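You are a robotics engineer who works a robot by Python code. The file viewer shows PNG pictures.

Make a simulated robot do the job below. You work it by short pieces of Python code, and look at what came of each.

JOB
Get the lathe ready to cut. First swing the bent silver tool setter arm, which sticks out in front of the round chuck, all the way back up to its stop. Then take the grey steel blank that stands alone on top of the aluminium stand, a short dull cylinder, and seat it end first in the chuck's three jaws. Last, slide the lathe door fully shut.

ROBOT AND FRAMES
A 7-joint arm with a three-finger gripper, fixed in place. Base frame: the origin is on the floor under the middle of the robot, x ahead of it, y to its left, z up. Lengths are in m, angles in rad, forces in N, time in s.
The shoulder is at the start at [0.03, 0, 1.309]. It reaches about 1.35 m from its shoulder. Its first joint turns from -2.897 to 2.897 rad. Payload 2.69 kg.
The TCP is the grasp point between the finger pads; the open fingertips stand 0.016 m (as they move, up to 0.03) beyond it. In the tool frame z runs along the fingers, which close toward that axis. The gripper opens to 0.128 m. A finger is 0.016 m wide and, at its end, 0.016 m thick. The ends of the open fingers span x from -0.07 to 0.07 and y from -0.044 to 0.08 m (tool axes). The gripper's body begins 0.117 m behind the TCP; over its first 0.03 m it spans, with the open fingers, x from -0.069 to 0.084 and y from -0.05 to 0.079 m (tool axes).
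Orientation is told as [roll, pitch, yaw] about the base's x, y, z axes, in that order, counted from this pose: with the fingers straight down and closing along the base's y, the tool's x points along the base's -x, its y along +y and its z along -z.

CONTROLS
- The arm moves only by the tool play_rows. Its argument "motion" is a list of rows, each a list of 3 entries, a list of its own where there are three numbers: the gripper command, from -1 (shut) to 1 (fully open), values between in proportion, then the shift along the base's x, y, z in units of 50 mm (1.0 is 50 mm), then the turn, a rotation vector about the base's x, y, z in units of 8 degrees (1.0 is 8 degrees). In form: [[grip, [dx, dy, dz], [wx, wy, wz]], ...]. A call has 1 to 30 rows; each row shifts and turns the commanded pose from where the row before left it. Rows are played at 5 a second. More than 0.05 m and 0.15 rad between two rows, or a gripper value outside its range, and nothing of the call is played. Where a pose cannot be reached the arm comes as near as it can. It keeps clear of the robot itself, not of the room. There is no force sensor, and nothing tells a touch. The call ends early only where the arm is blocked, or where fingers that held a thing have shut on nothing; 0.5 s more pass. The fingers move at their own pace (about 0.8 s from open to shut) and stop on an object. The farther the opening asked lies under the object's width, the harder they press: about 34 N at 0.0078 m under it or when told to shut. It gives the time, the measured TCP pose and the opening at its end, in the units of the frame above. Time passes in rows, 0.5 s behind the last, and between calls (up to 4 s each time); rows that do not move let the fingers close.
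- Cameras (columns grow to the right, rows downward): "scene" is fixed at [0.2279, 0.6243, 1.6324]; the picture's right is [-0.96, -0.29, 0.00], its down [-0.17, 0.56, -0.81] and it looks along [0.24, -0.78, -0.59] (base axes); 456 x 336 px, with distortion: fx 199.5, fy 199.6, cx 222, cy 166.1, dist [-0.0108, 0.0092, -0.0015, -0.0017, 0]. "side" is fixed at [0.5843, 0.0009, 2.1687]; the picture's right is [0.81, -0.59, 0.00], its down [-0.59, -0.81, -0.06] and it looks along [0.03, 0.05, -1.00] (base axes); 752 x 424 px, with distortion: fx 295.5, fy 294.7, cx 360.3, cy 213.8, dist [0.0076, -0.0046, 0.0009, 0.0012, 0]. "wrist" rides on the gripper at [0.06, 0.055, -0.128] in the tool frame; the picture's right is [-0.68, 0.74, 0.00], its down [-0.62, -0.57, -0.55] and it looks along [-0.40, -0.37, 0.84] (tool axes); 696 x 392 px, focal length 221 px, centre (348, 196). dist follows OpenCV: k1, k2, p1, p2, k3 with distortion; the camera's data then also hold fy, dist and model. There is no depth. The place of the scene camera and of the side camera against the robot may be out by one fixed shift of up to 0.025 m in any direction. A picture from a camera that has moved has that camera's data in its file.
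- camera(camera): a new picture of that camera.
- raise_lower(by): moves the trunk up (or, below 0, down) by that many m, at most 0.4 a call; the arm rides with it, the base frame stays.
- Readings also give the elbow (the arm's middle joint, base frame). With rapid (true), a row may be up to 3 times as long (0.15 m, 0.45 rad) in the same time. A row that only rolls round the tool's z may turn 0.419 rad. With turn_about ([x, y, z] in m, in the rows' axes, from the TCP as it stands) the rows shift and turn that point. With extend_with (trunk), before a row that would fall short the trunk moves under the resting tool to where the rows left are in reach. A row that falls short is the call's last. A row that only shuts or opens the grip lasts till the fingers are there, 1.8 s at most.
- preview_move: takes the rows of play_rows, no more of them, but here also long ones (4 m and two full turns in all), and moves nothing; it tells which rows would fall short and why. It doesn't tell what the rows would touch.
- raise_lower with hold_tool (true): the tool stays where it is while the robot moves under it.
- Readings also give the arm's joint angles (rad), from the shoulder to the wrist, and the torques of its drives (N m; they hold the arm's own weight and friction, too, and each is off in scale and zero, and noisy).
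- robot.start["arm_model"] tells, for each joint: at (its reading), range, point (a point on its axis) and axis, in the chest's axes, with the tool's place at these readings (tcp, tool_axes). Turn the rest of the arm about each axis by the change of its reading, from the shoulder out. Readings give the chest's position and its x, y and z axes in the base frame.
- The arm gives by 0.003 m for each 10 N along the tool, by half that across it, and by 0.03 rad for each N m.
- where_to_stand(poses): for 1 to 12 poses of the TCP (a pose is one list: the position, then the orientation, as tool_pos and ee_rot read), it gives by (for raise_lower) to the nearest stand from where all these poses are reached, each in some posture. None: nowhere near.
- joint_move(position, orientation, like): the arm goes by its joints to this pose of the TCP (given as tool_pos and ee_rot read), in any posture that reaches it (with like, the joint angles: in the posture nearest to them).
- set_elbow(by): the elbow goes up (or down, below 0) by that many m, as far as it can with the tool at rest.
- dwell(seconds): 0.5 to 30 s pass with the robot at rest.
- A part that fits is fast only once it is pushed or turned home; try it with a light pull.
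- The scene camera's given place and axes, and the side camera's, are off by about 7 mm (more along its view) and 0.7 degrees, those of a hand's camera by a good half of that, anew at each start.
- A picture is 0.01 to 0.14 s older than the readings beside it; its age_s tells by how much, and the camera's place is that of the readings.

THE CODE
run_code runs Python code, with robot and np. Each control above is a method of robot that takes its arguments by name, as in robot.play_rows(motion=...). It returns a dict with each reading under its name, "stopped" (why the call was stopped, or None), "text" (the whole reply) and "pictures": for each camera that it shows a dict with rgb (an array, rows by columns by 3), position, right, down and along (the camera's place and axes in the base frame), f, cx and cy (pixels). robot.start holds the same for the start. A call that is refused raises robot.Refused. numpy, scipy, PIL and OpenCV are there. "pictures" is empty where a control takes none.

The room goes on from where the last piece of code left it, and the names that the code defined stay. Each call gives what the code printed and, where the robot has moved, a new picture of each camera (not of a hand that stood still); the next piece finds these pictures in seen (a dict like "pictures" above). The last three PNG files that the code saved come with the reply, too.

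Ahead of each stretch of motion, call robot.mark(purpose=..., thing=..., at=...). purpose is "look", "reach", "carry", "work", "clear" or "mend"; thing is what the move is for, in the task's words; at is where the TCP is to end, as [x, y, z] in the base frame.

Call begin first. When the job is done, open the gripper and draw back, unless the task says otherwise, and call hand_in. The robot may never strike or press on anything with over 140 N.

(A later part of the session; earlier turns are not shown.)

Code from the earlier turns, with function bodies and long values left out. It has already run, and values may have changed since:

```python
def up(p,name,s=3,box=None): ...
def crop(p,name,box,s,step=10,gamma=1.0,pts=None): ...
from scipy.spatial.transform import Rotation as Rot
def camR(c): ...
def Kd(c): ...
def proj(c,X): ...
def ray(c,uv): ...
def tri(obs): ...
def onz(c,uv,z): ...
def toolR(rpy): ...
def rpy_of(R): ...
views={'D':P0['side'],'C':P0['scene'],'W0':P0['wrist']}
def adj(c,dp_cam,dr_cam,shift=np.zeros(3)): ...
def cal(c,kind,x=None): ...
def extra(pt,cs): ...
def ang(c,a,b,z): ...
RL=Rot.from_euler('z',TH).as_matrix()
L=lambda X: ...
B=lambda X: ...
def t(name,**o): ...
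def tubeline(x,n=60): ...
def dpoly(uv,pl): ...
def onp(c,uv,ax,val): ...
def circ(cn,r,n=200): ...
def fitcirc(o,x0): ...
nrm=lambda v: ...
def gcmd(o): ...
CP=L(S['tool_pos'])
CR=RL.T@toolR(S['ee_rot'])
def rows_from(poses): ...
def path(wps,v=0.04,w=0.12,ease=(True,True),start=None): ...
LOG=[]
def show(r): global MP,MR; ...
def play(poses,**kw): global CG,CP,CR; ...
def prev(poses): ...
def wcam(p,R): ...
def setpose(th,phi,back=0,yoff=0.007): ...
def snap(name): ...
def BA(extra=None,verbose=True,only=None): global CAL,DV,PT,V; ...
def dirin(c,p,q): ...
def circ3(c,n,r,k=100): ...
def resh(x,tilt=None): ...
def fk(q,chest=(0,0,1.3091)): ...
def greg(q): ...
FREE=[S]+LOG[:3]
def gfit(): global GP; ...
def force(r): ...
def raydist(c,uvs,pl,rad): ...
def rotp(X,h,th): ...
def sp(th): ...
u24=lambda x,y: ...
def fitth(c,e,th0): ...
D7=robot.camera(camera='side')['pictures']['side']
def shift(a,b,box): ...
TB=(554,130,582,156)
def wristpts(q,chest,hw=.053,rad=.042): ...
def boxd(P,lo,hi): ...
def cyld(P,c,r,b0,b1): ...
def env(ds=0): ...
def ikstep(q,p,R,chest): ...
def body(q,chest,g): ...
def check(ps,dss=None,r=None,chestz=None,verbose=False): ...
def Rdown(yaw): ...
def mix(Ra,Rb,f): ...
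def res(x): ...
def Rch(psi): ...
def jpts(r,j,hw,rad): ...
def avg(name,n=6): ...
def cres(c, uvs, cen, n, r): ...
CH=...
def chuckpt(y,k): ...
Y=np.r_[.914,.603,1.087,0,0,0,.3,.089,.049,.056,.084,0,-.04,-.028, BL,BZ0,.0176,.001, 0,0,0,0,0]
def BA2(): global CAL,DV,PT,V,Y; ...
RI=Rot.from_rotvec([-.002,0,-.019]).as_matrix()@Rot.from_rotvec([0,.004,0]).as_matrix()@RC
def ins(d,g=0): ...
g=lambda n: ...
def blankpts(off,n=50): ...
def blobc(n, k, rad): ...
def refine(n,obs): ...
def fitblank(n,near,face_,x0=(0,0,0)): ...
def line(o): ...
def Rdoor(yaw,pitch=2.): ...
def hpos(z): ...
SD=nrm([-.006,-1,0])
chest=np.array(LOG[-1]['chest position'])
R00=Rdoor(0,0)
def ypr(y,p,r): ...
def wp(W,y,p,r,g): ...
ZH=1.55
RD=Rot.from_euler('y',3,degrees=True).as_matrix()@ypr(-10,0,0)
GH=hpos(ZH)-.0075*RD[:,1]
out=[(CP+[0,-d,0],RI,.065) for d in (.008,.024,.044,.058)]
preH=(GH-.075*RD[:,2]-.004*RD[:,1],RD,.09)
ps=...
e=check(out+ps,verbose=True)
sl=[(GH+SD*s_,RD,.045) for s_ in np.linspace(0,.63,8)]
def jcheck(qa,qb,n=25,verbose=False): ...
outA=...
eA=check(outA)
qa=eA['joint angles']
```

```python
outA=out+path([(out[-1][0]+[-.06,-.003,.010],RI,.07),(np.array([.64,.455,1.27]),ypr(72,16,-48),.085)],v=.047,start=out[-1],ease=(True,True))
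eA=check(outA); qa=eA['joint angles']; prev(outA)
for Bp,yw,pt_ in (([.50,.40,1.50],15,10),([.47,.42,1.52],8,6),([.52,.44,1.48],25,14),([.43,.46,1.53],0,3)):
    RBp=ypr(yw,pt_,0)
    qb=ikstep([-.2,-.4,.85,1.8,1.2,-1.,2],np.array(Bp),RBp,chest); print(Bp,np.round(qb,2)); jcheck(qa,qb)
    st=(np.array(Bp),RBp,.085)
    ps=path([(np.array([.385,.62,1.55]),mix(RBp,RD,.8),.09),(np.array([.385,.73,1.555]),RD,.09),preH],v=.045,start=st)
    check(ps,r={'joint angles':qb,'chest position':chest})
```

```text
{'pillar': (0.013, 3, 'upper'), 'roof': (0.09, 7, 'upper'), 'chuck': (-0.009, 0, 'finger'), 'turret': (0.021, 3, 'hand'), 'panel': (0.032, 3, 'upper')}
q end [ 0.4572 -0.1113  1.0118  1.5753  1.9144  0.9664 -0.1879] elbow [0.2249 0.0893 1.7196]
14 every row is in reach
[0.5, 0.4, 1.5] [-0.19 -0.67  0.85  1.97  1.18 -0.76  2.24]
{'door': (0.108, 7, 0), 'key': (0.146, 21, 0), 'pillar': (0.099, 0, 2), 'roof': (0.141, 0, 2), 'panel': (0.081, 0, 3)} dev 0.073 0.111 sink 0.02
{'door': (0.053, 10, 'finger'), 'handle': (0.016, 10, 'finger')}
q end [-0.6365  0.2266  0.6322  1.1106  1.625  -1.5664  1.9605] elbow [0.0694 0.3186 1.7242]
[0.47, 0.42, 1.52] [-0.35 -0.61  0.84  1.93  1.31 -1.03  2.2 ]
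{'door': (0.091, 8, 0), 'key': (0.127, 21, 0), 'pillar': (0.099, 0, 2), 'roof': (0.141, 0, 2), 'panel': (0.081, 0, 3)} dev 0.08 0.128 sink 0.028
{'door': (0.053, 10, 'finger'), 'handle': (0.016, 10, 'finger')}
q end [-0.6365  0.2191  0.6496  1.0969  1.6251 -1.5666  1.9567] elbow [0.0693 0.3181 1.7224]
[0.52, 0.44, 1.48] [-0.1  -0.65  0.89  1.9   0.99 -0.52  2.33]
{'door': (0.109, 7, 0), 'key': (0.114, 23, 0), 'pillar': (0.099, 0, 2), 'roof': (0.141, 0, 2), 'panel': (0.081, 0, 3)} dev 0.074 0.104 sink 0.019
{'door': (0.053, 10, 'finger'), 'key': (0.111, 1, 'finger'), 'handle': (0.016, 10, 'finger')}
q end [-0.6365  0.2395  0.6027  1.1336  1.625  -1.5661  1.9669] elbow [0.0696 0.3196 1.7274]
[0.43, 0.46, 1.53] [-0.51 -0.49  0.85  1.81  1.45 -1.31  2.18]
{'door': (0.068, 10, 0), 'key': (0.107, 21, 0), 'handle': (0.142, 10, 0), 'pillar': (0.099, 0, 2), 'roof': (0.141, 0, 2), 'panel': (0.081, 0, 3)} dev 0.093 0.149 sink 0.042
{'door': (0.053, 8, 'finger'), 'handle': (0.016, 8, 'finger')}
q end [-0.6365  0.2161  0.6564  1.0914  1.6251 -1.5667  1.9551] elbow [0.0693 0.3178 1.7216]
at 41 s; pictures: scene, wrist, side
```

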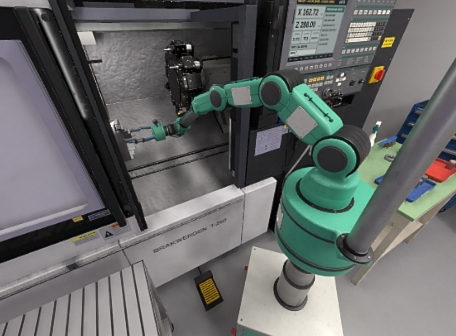

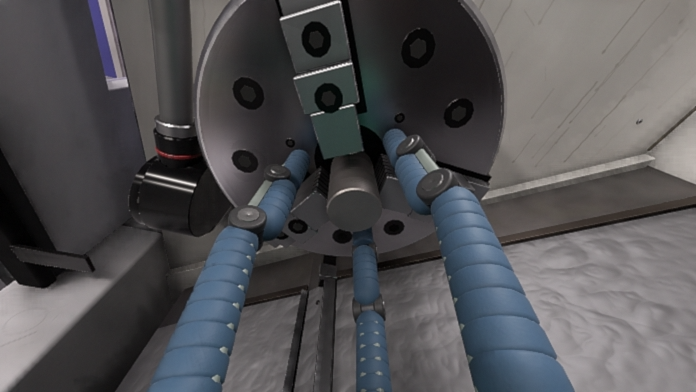

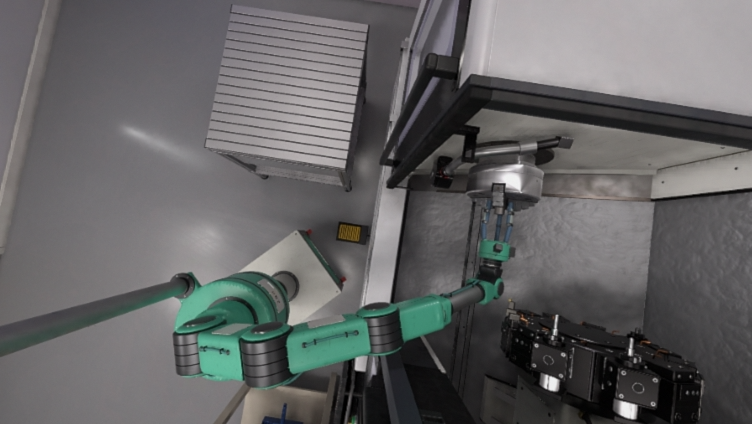

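```python
robot.mark(purpose='clear',thing='grey steel blank',at=B(outA[-1][0]).tolist())
r=play(outA); FREE.append(r); snap('W18')
bp=B(blankpts([.0035,0,-.006],30)); pts=proj(V['W18'],np.vstack([B([chuckpt(Y,k) for k in CH]),bp])); cx,cy=pts[-1].astype(int)
crop(views['W18'],'a.png',(cx-70,cy-70,cx+70,cy+70),8,gamma=0.6,pts=pts)
D18=robot.camera(camera='side')['pictures']['side']; print('setter',shift(D7,D18,TB))
crop(D18,'b.png',(460,170,550,235),12,gamma=0.8,pts=proj(V['D'],bp[30::3]))
```

```text
t 44.4 stopped None tcp [0.6407 0.4556 1.2717] err mm [0.7 0.6 1.7] rot err [-0.0015 -0.0046 -0.0028] gap 0.0832
 q [0.452, -0.096, 0.983, 1.592, 1.925, 0.962, -0.199] tau [0.46, -29.88, -28.05, -14.79, 0.82, 1.69, -0.46] elbow [0.2242 0.0896 1.7213] chest z 1.3083
setter [-0.0127 -0.0595]
at 44 s; pictures: scene, wrist, side, a.png, b.png
```

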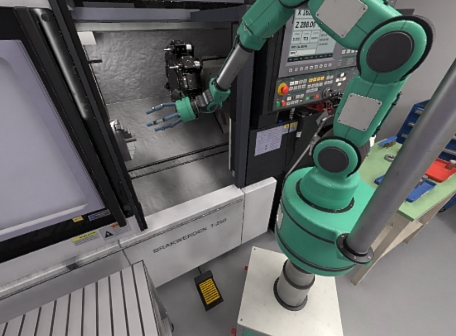

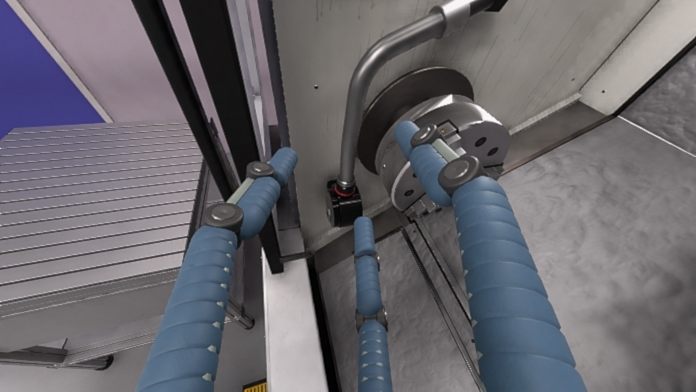

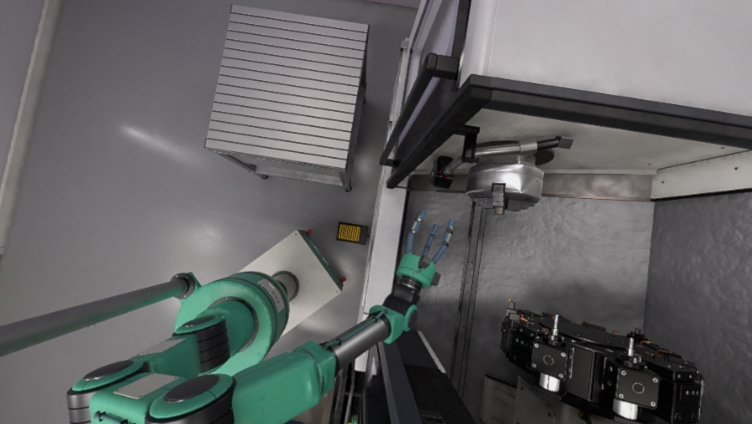

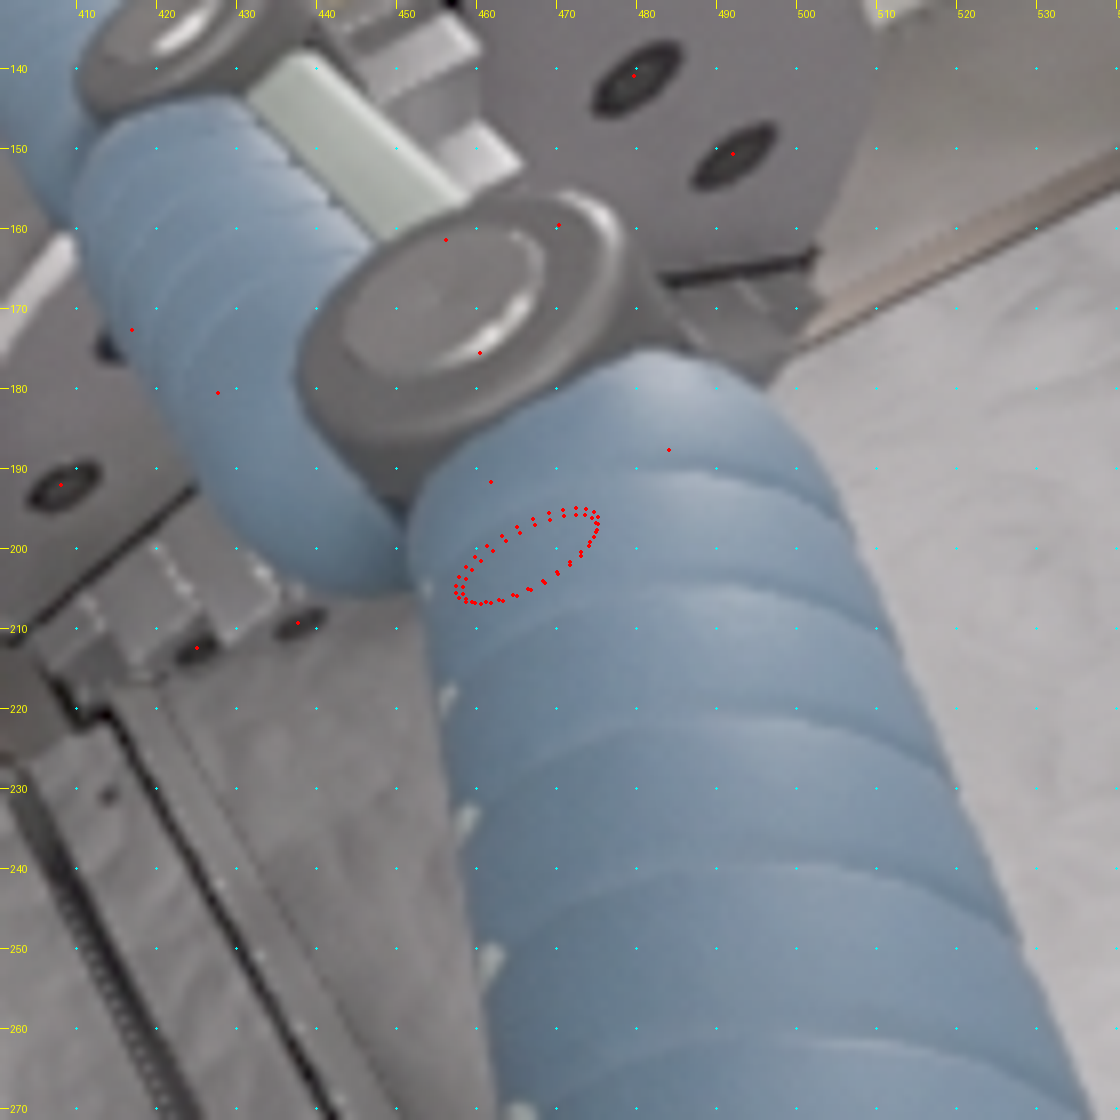

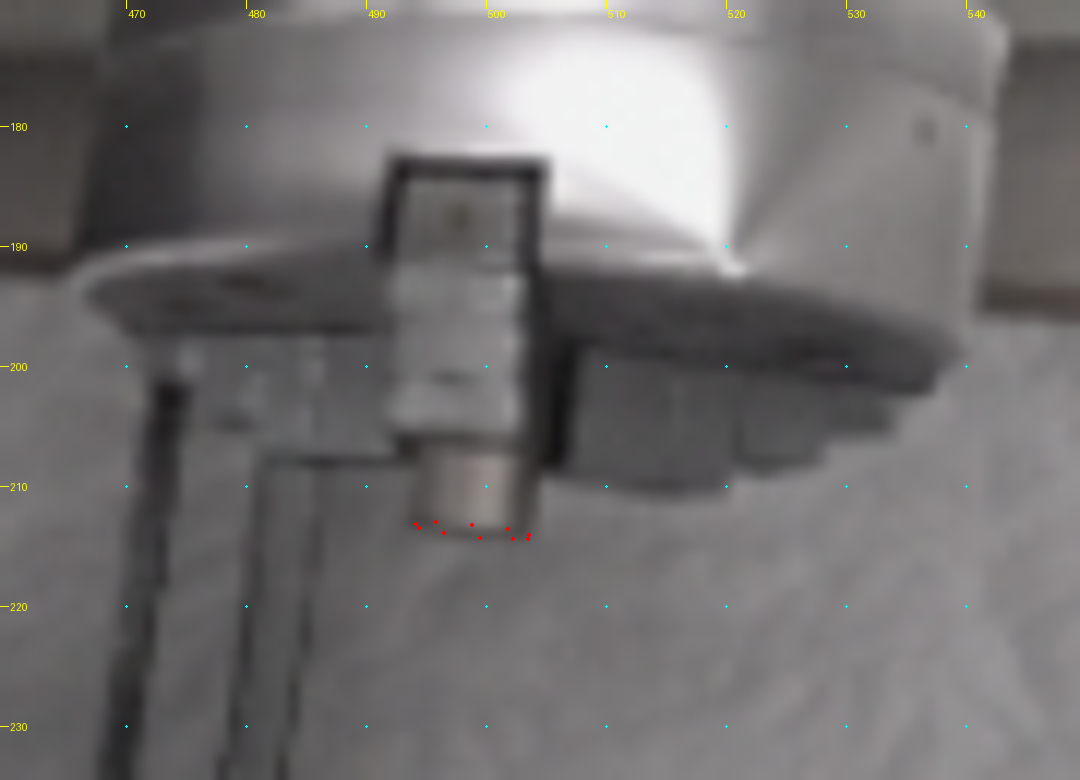

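```python
chest=np.array(LOG[-1]['chest position'])
Bp=np.array([.47,.42,1.52]);RBp=ypr(8,6,0)
qb=ikstep([-.35,-.61,.84,1.93,1.31,-1.03,2.2],Bp,RBp,chest); jcheck(LOG[-1]['joint angles'],qb)
robot.mark(purpose='reach',thing='lathe door',at=B(GH).tolist())
r=robot.joint_move(position=B(Bp).tolist(),orientation=rpy_of(RL@RBp).tolist(),like=qb.tolist())
CP,CR=Bp.copy(),RBp.copy(); show(r); FREE.append(r); snap('W19')
preH=(GH-.08*RD[:,2]-.004*RD[:,1],RD,.09)
ps=path([(np.array([.395,.62,1.55]),mix(RBp,RD,.8),.09),(np.array([.395,.735,1.555]),RD,.09),preH],v=.045)
e=check(ps); prev(ps+[(GH+SD*s_,RD,.045) for s_ in np.linspace(0,.63,15)])
up(views['W19'],'a.png',2.4)
```

```text
{'door': (0.091, 8, 0), 'key': (0.127, 21, 0), 'pillar': (0.101, 0, 2), 'roof': (0.14, 0, 2), 'panel': (0.081, 0, 3)} dev 0.081 0.128 sink 0.029
t 48.5 stopped None tcp [0.4713 0.419  1.5198] err mm [ 1.3 -1.  -0.2] rot err [ 0.0034  0.0005 -0.0017] gap 0.0832
 q [-0.346, -0.609, 0.843, 1.92, 1.312, -1.026, 2.199] tau [-0.28, -11.82, -23.06, -18.84, -1.63, -1.13, -0.88] elbow [-0.0031 -0.0258  1.795 ] chest z 1.3086
{'door': (0.058, 9, 'finger'), 'handle': (0.021, 9, 'finger')}
q end [-0.6415  0.2226  0.6488  1.0902  1.627  -1.5715  1.953 ] elbow [0.0667 0.3179 1.7207]
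25 every row is in reach
at 49 s; pictures: scene, wrist, side, a.png
```

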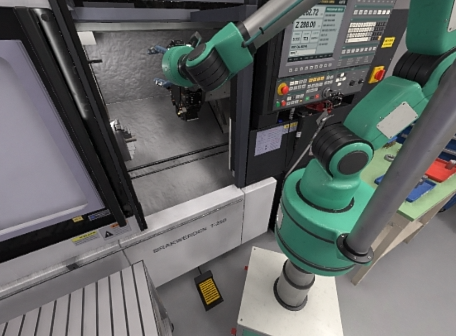

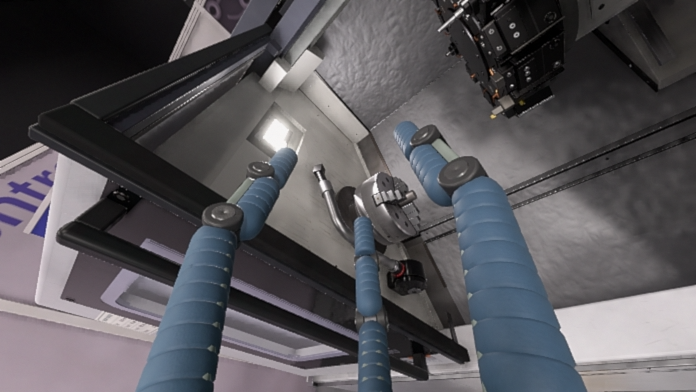

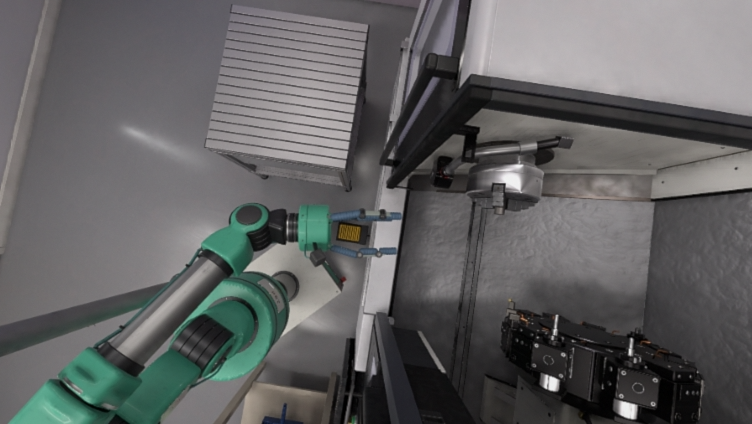

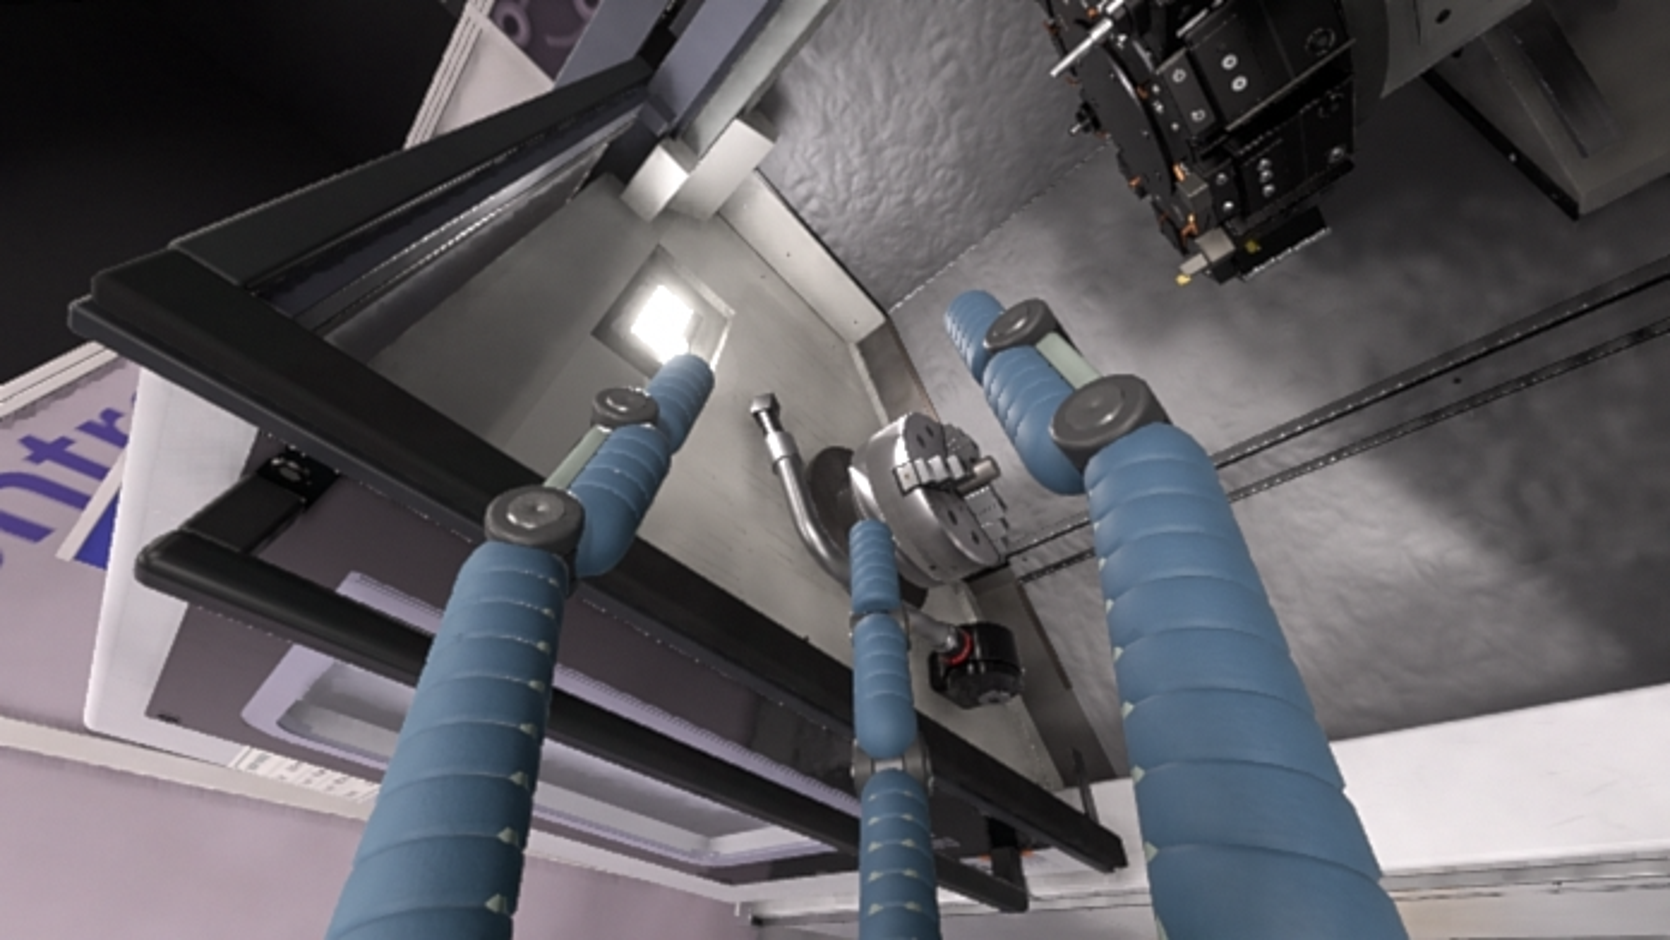

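```python
hb=np.array([hpos(z)+[da,db,0] for z in np.linspace(.885,1.66,40) for da,db in((-.0095,.015),(.0095,-.015),(-.0095,-.015))])
crop(views['W19'],'a.png',(40,170,440,392),4,gamma=0.5,pts=proj(V['W19'],B(np.vstack([hb,[[.5463,.7137,1.66]]]))),step=20)
crop(seen['side'],'b.png',(370,40,470,170),9,gamma=0.45,pts=proj(V['D'],B(hb)))
```

```text
at 49 s; pictures: a.png, b.png
```

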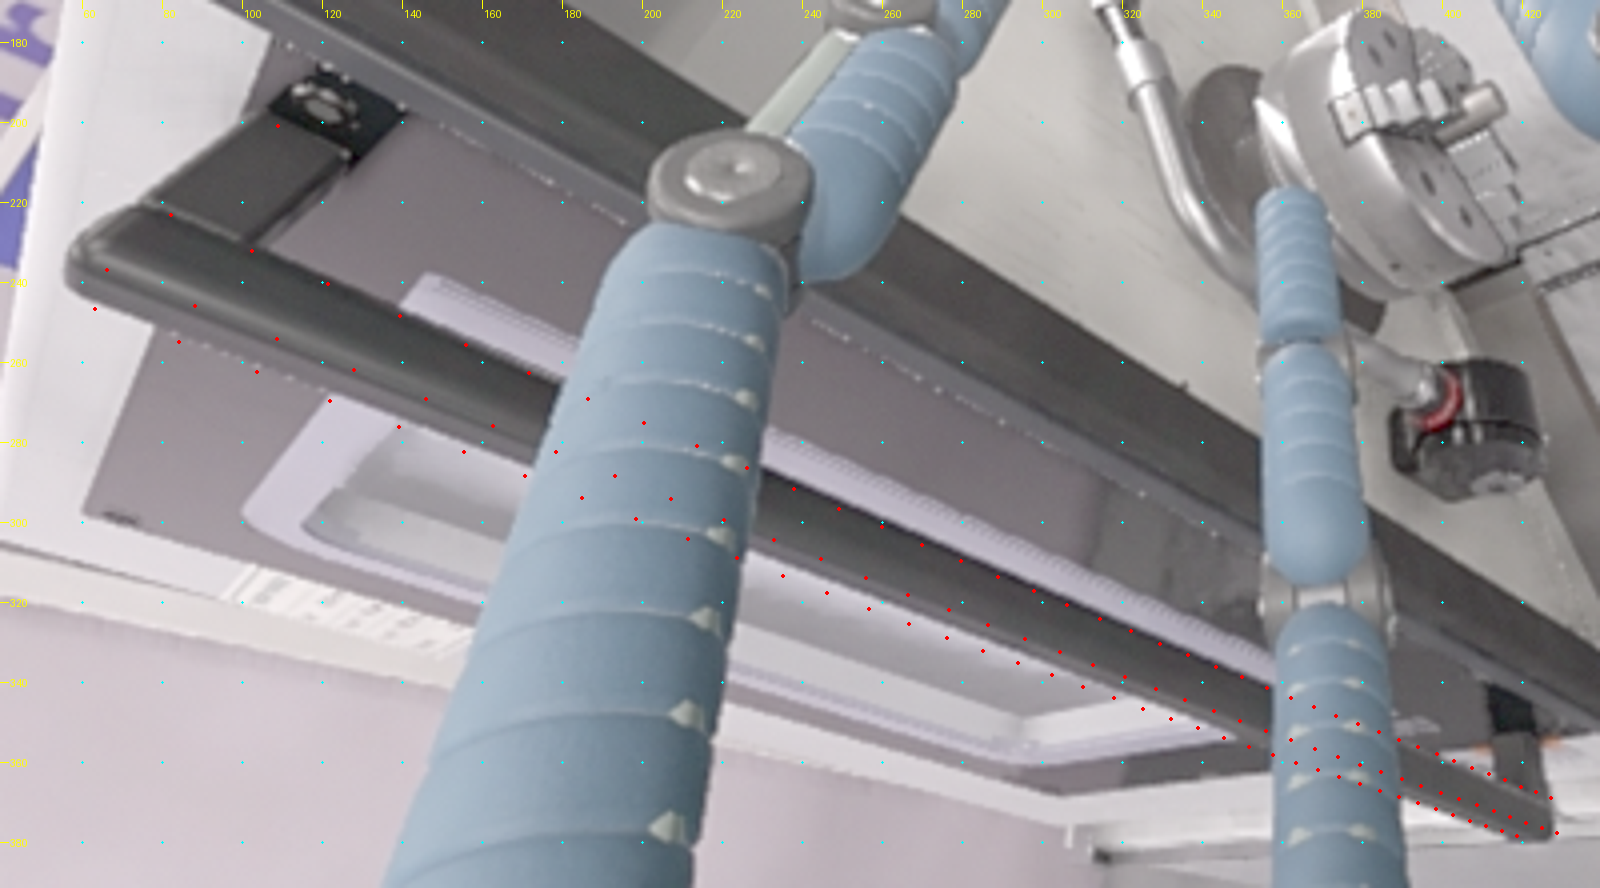

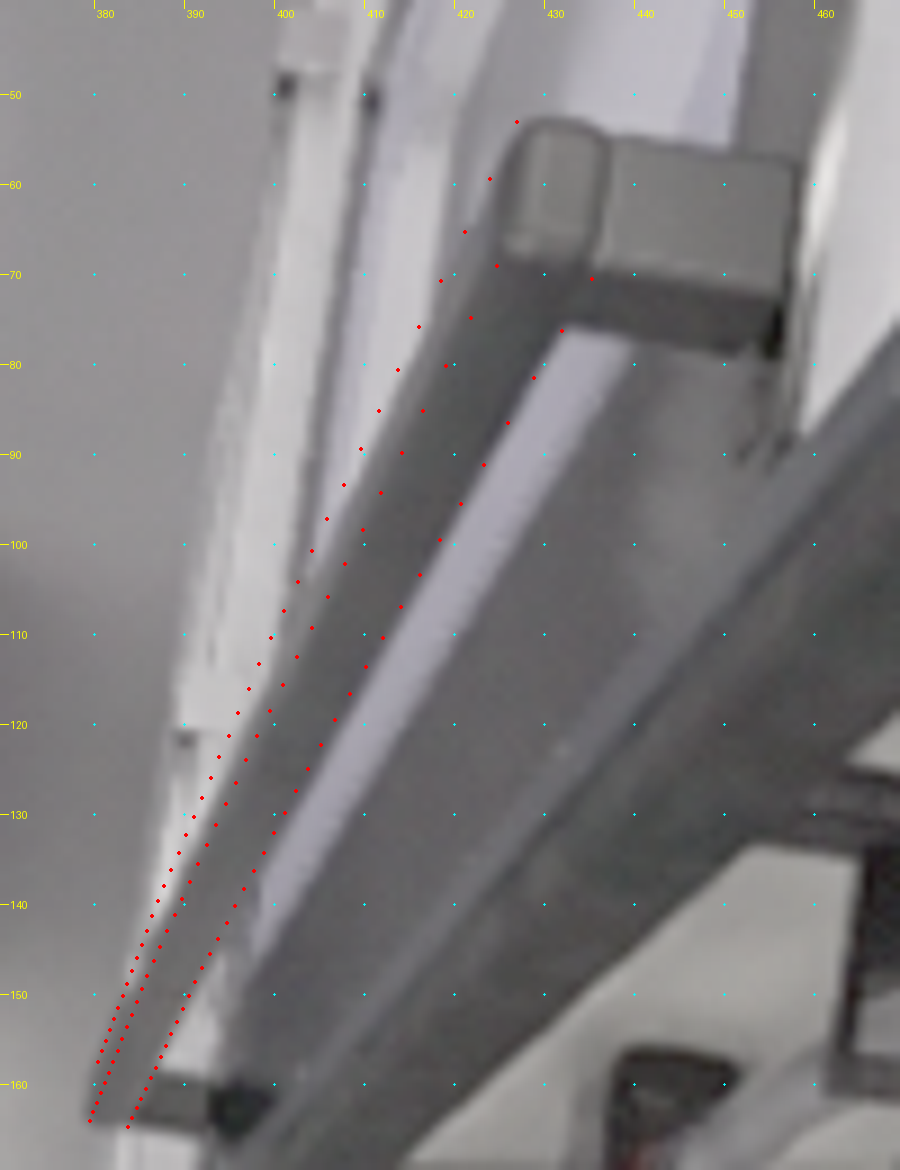

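```python
GH=hpos(ZH)+[.001,0,0]-.0075*RD[:,1]
a1=(GH-.07*RD[:,2]-.004*RD[:,1],RD,.09)
ps=path([(np.array([.40,.62,1.55]),mix(RBp,RD,.8),.09),(np.array([.398,.73,1.555]),RD,.09),a1],v=.045,ease=(True,False))
ps+=[(GH-d*RD[:,2]-y*RD[:,1],RD,g) for d,y,g in((.045,.004,.09),(.022,.004,.09),(.007,.003,.08),(0,.001,.07))]+[(GH,RD,0.)]
for p_ in ps[-9:]: print(RD.T@(hpos(ZH)-p_[0]))
Dopen=seen['side'];Copen=seen['scene']
r=play(ps); gfit(); print(force(r)); snap('W20'); up(views['W20'],'a.png',2.4)
```

```text
[ 0.004 -0.107  0.076]
[ 0.0016 -0.0637  0.0848]
[ 0.0001 -0.0203  0.0931]
[-0.0001  0.0117  0.069 ]
[-0.0001  0.0117  0.044 ]
[-0.0001  0.0117  0.021 ]
[-0.0001  0.0107  0.006 ]
[-0.0001  0.0087 -0.001 ]
[-0.0001  0.0077 -0.001 ]
t 52.2 stopped None tcp [0.4964 0.7332 1.5504] err mm [ 1.1 -0.2  0.5] rot err [0.0029 0.0044 0.0215] gap 0.0528
 q [-0.538, 0.208, 0.654, 1.108, 1.583, -1.456, 1.96] tau [2.37, -39.86, -30.43, -17.74, -1.52, -1.88, -0.66] elbow [0.0998 0.3065 1.7242] chest z 1.3086
[ 0.3 -4.7 -1.1 -0.4 -0.1  0.1]
at 52 s; pictures: scene, wrist, side, a.png
```

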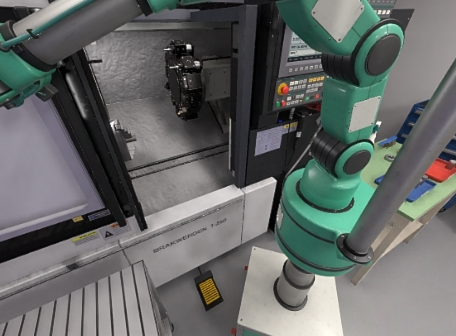

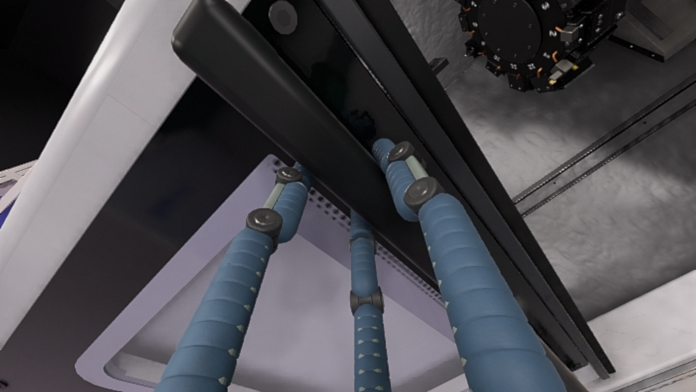

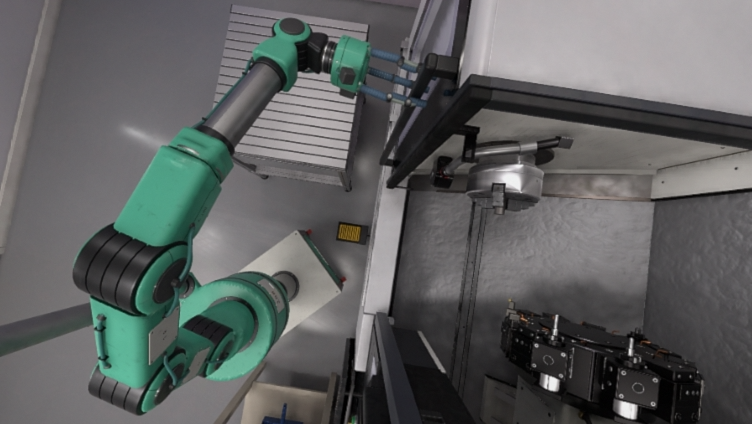

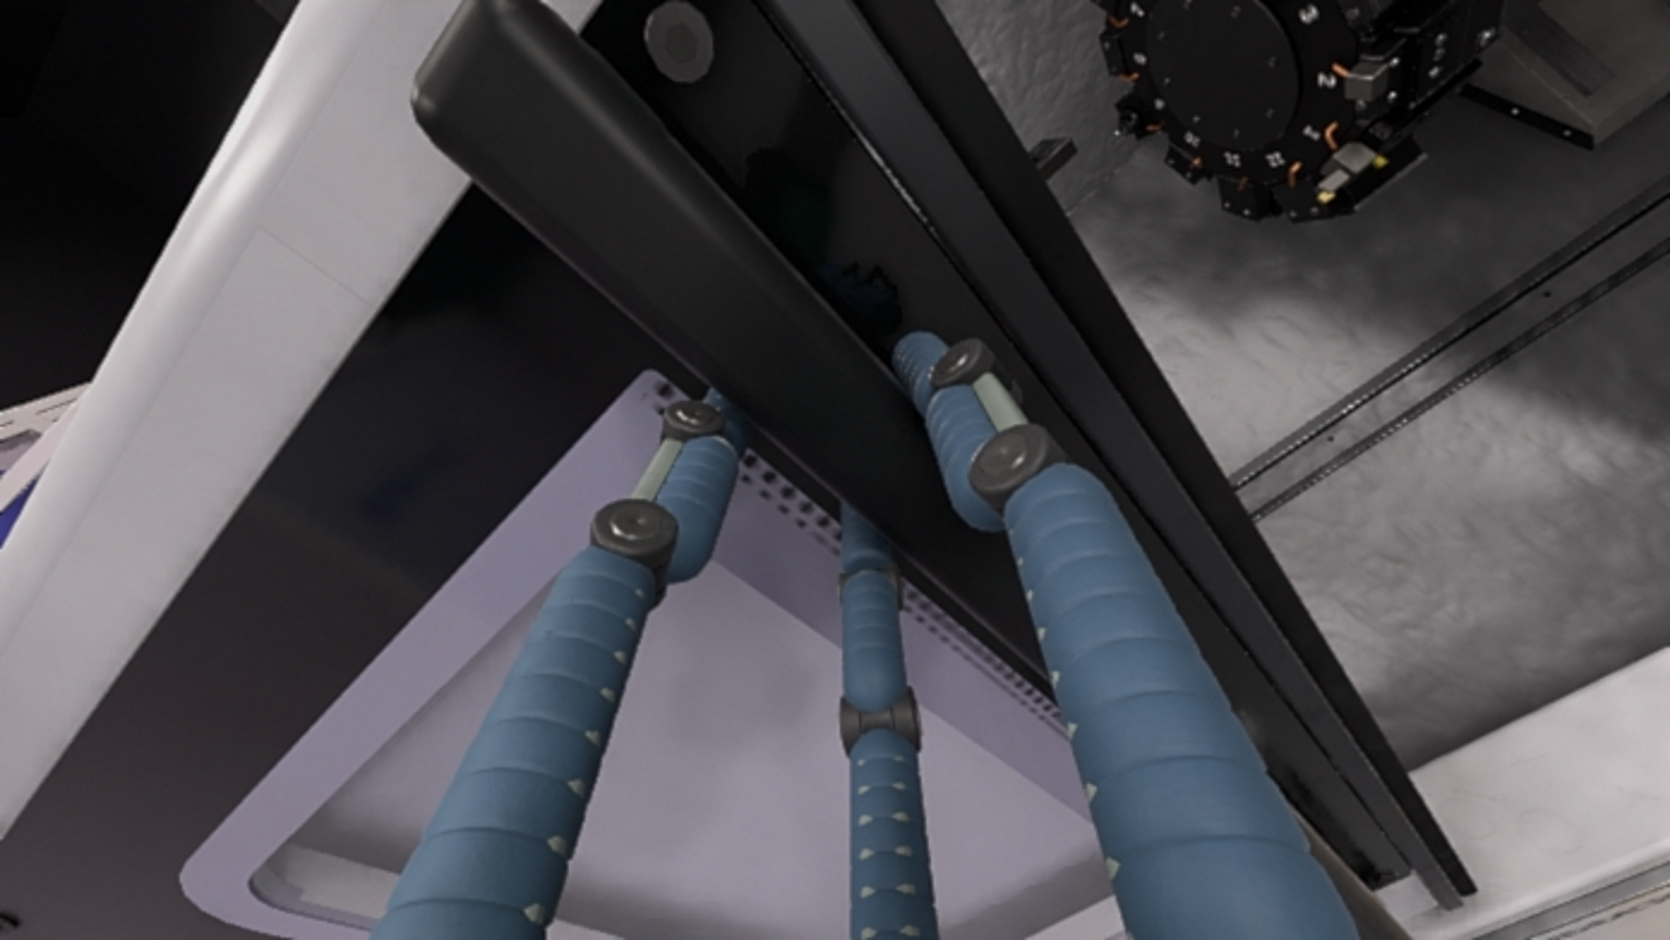

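```python
robot.mark(purpose='work',thing='lathe door',at=B(GH+SD*.60).tolist())
st=np.r_[.006,.013,.021,[.03]*16,.023,.015,.008,.004]; ss=np.cumsum(st); print(ss[-1],len(ss))
RD2=Rot.from_euler('z',1.2,degrees=True).as_matrix()@RD
r=play([(GH+SD*s_,RD2,0) for s_ in ss]); print(force(r),'travel',GH[1]-MP[1]); snap('W21'); up(views['W21'],'a.png',2.4)
```

```text
0.5700000000000003 23
t 57.2 stopped None tcp [0.4914 0.166  1.5506] err mm [-0.6  2.6  0.7] rot err [ 0.004  -0.0016  0.0236] gap 0.0526
 q [0.024, -0.909, 0.777, 2.176, 1.262, -0.942, 2.124] tau [5.97, -2.95, -17.01, -17.13, -0.13, -4.43, -0.42] elbow [-0.1302 -0.1203  1.7558] chest z 1.3081
[ -3.6 -13.8  -1.3  -0.4  -0.3   0.1] travel 0.5673962150812663
at 57 s; pictures: scene, wrist, side, a.png
```

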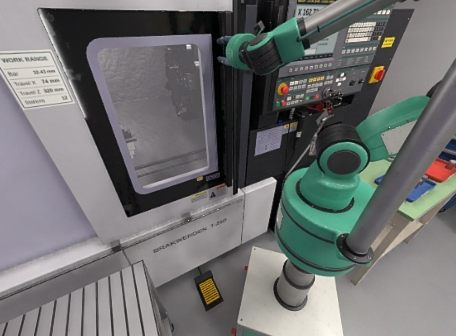

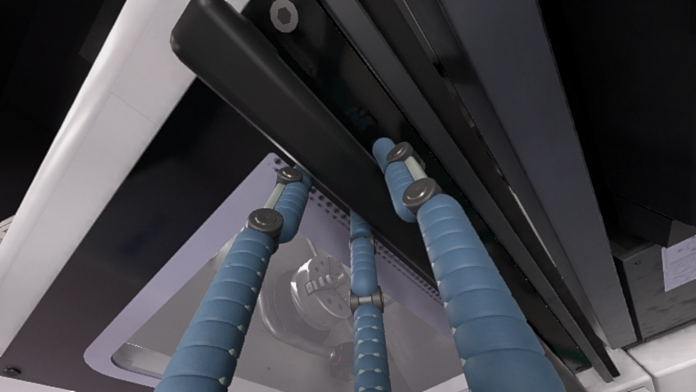

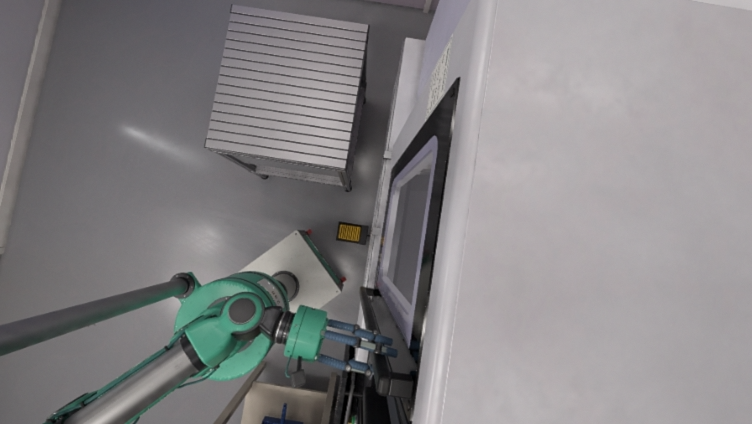

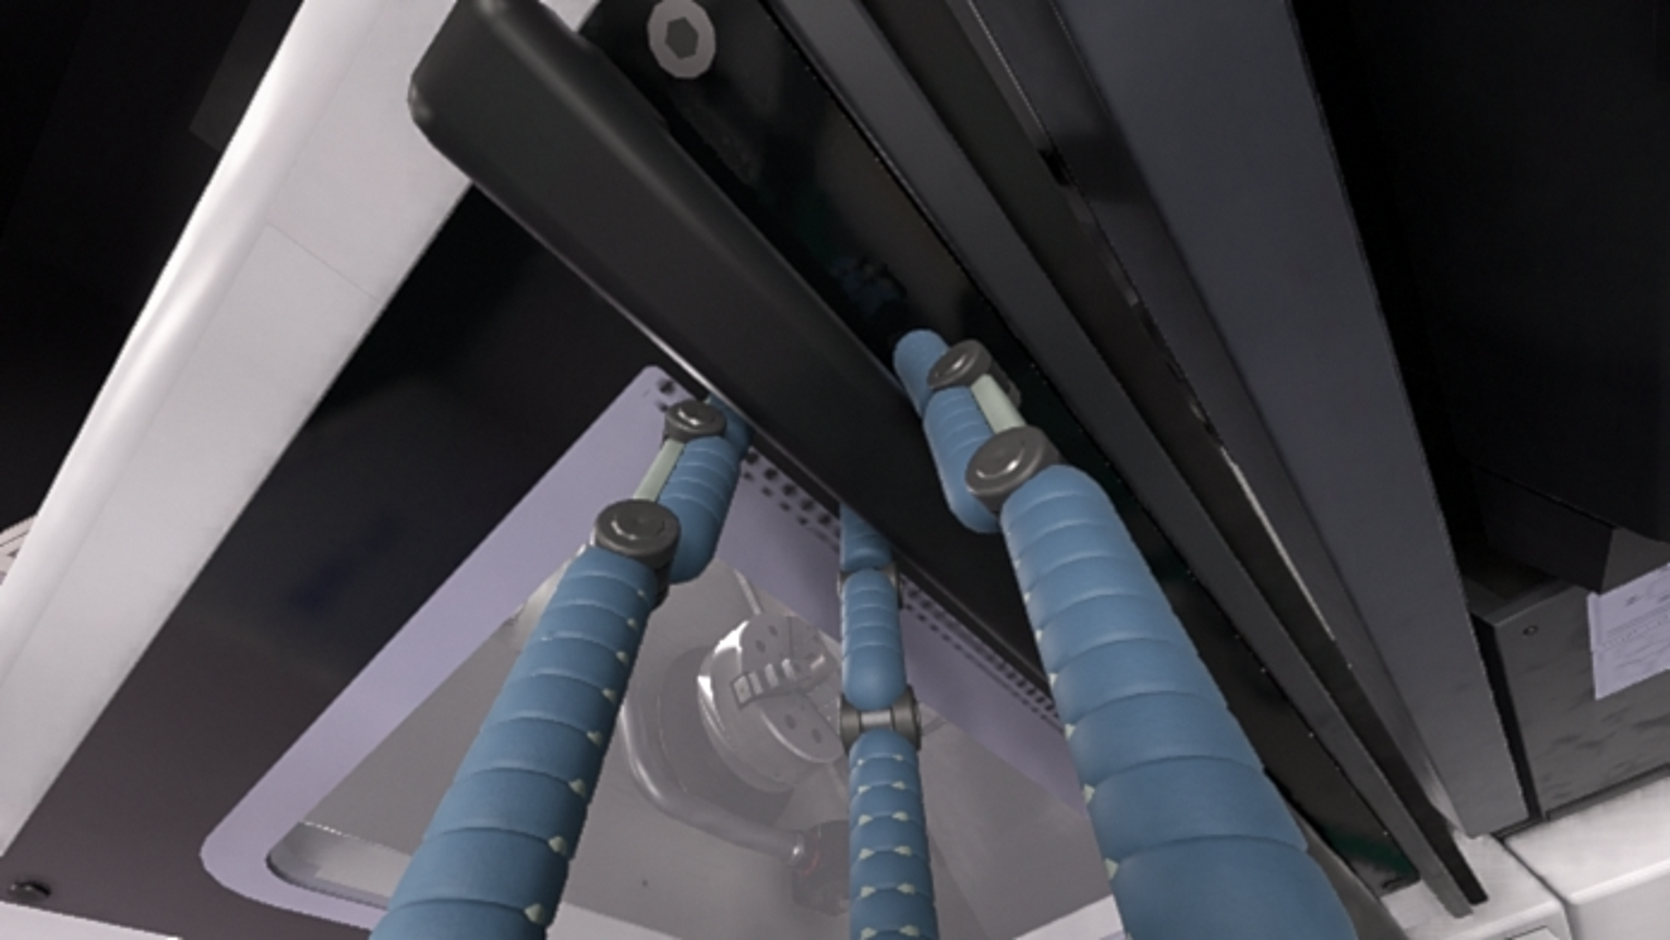

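```python
r=play([(GH+SD*s_,RD2,0) for s_ in (.576,.585,.593,.599,.604,.608)]); print(force(r),'travel',GH[1]-MP[1]); snap('W22')
crop(views['W22'],'a.png',(340,0,696,392),3,gamma=0.5,step=20)
```

```text
t 58.7 stopped None tcp [0.4911 0.144  1.5504] err mm [-0.6 18.6  0.5] rot err [ 0.0033 -0.0065  0.0326] gap 0.0521
 q [0.113, -0.958, 0.77, 2.211, 1.21, -0.853, 2.138] tau [26.04, -8.3, -17.41, -11.65, 5.08, -15.63, -0.28] elbow [-0.1611 -0.1227  1.7478] chest z 1.3099
[ -7.3 -58.5  -2.4  -0.4  -0.5  -0.2] travel 0.5893857815662337
at 59 s; pictures: scene, wrist, side, a.png
```

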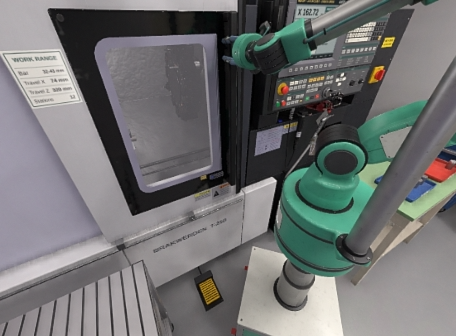

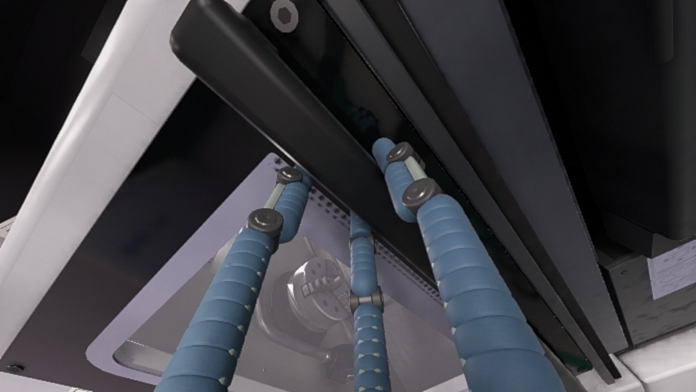

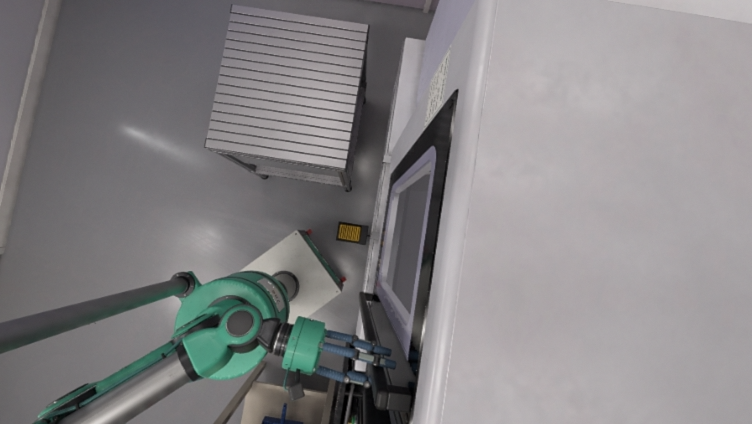

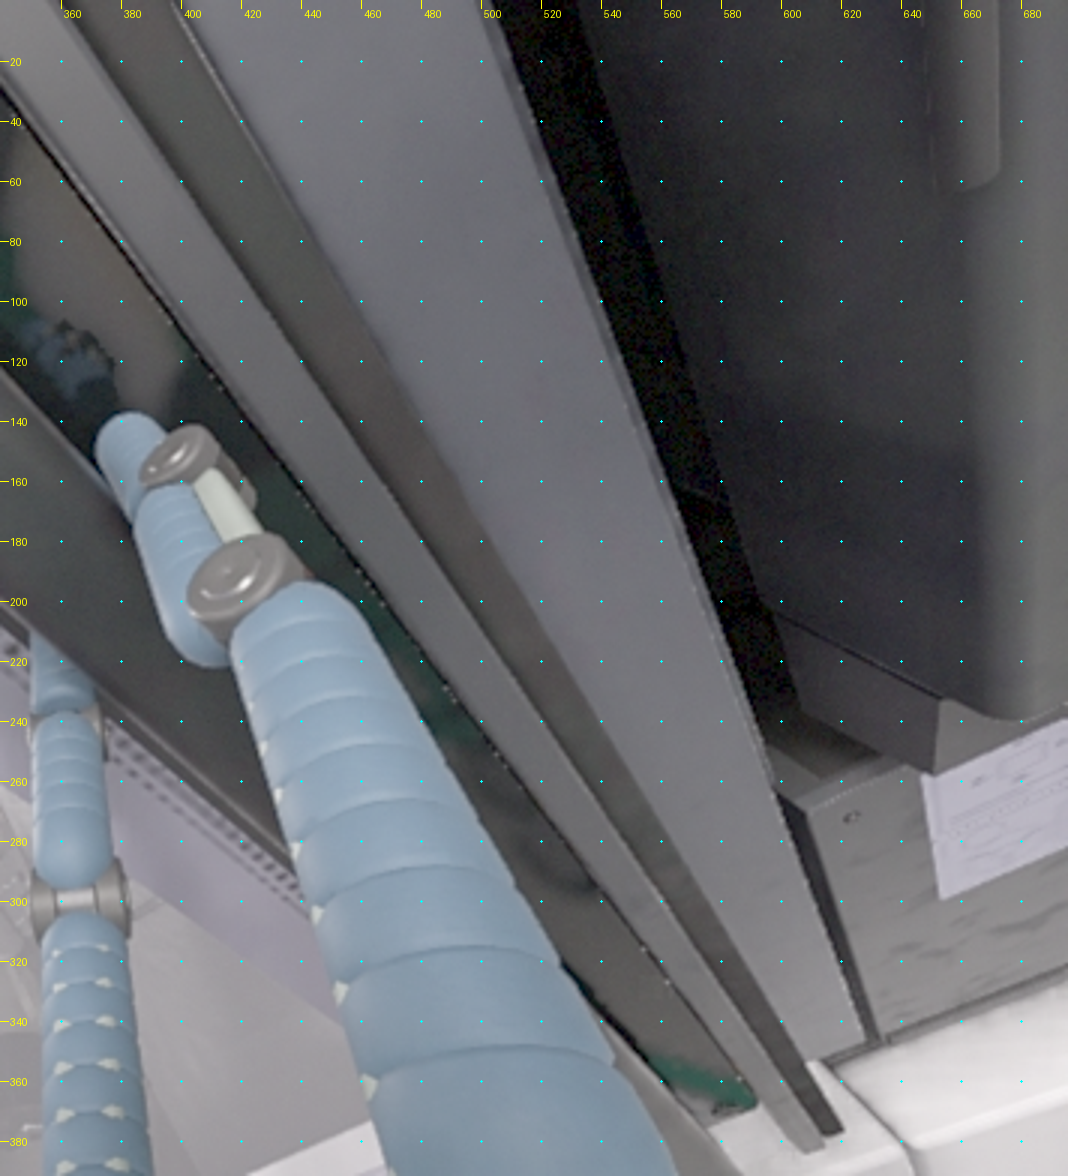

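```python
def stack(cam,n=8): return np.mean([robot.camera(camera=cam)['pictures'][cam]['rgb'] for _ in range(n)],0)
w=stack('wrist'); c=stack('scene')
t('door edge bottom now',W22=(620.5,377),C=(240.5,192.5))
print(onp(V['W22'],(620.5,377),2,.7453),onp(V['W20'],u24(1477,890),2,.7453),onp(V['W21'],u24(1487,901),2,.7453))
print('pillar foot',onp(V['W22'],(612,353),2,.735),onp(V['W22'],(627.5,347),2,.735),onp(V['W21'],u24(1471,837),2,.735),onp(V['W21'],u24(1529,816),2,.735))
crop(np.clip((w-15)*4,0,255).astype(np.uint8),'a.png',(340,0,696,392),3,step=20)
crop(np.clip((views['W21']['rgb'].astype(float)-15)*4,0,255).astype(np.uint8),'b.png',(340,0,696,392),3,step=20)
crop(c.astype(np.uint8),'c.png',(90,60,280,220),7,gamma=.5,step=20)
```

```text
door edge bottom now [0.5074 0.049  0.7382] [array([ 0.2, -0.1]), array([-1. , -0.1])]
[0.5063 0.0499 0.7453] [0.5131 0.6351 0.7453] [0.5067 0.0698 0.7453]
pillar foot [0.5476 0.0254 0.735 ] [ 0.5474 -0.0085  0.735 ] [0.5513 0.0372 0.735 ] [ 0.5494 -0.0143  0.735 ]
at 59 s; pictures: a.png, b.png, c.png
```

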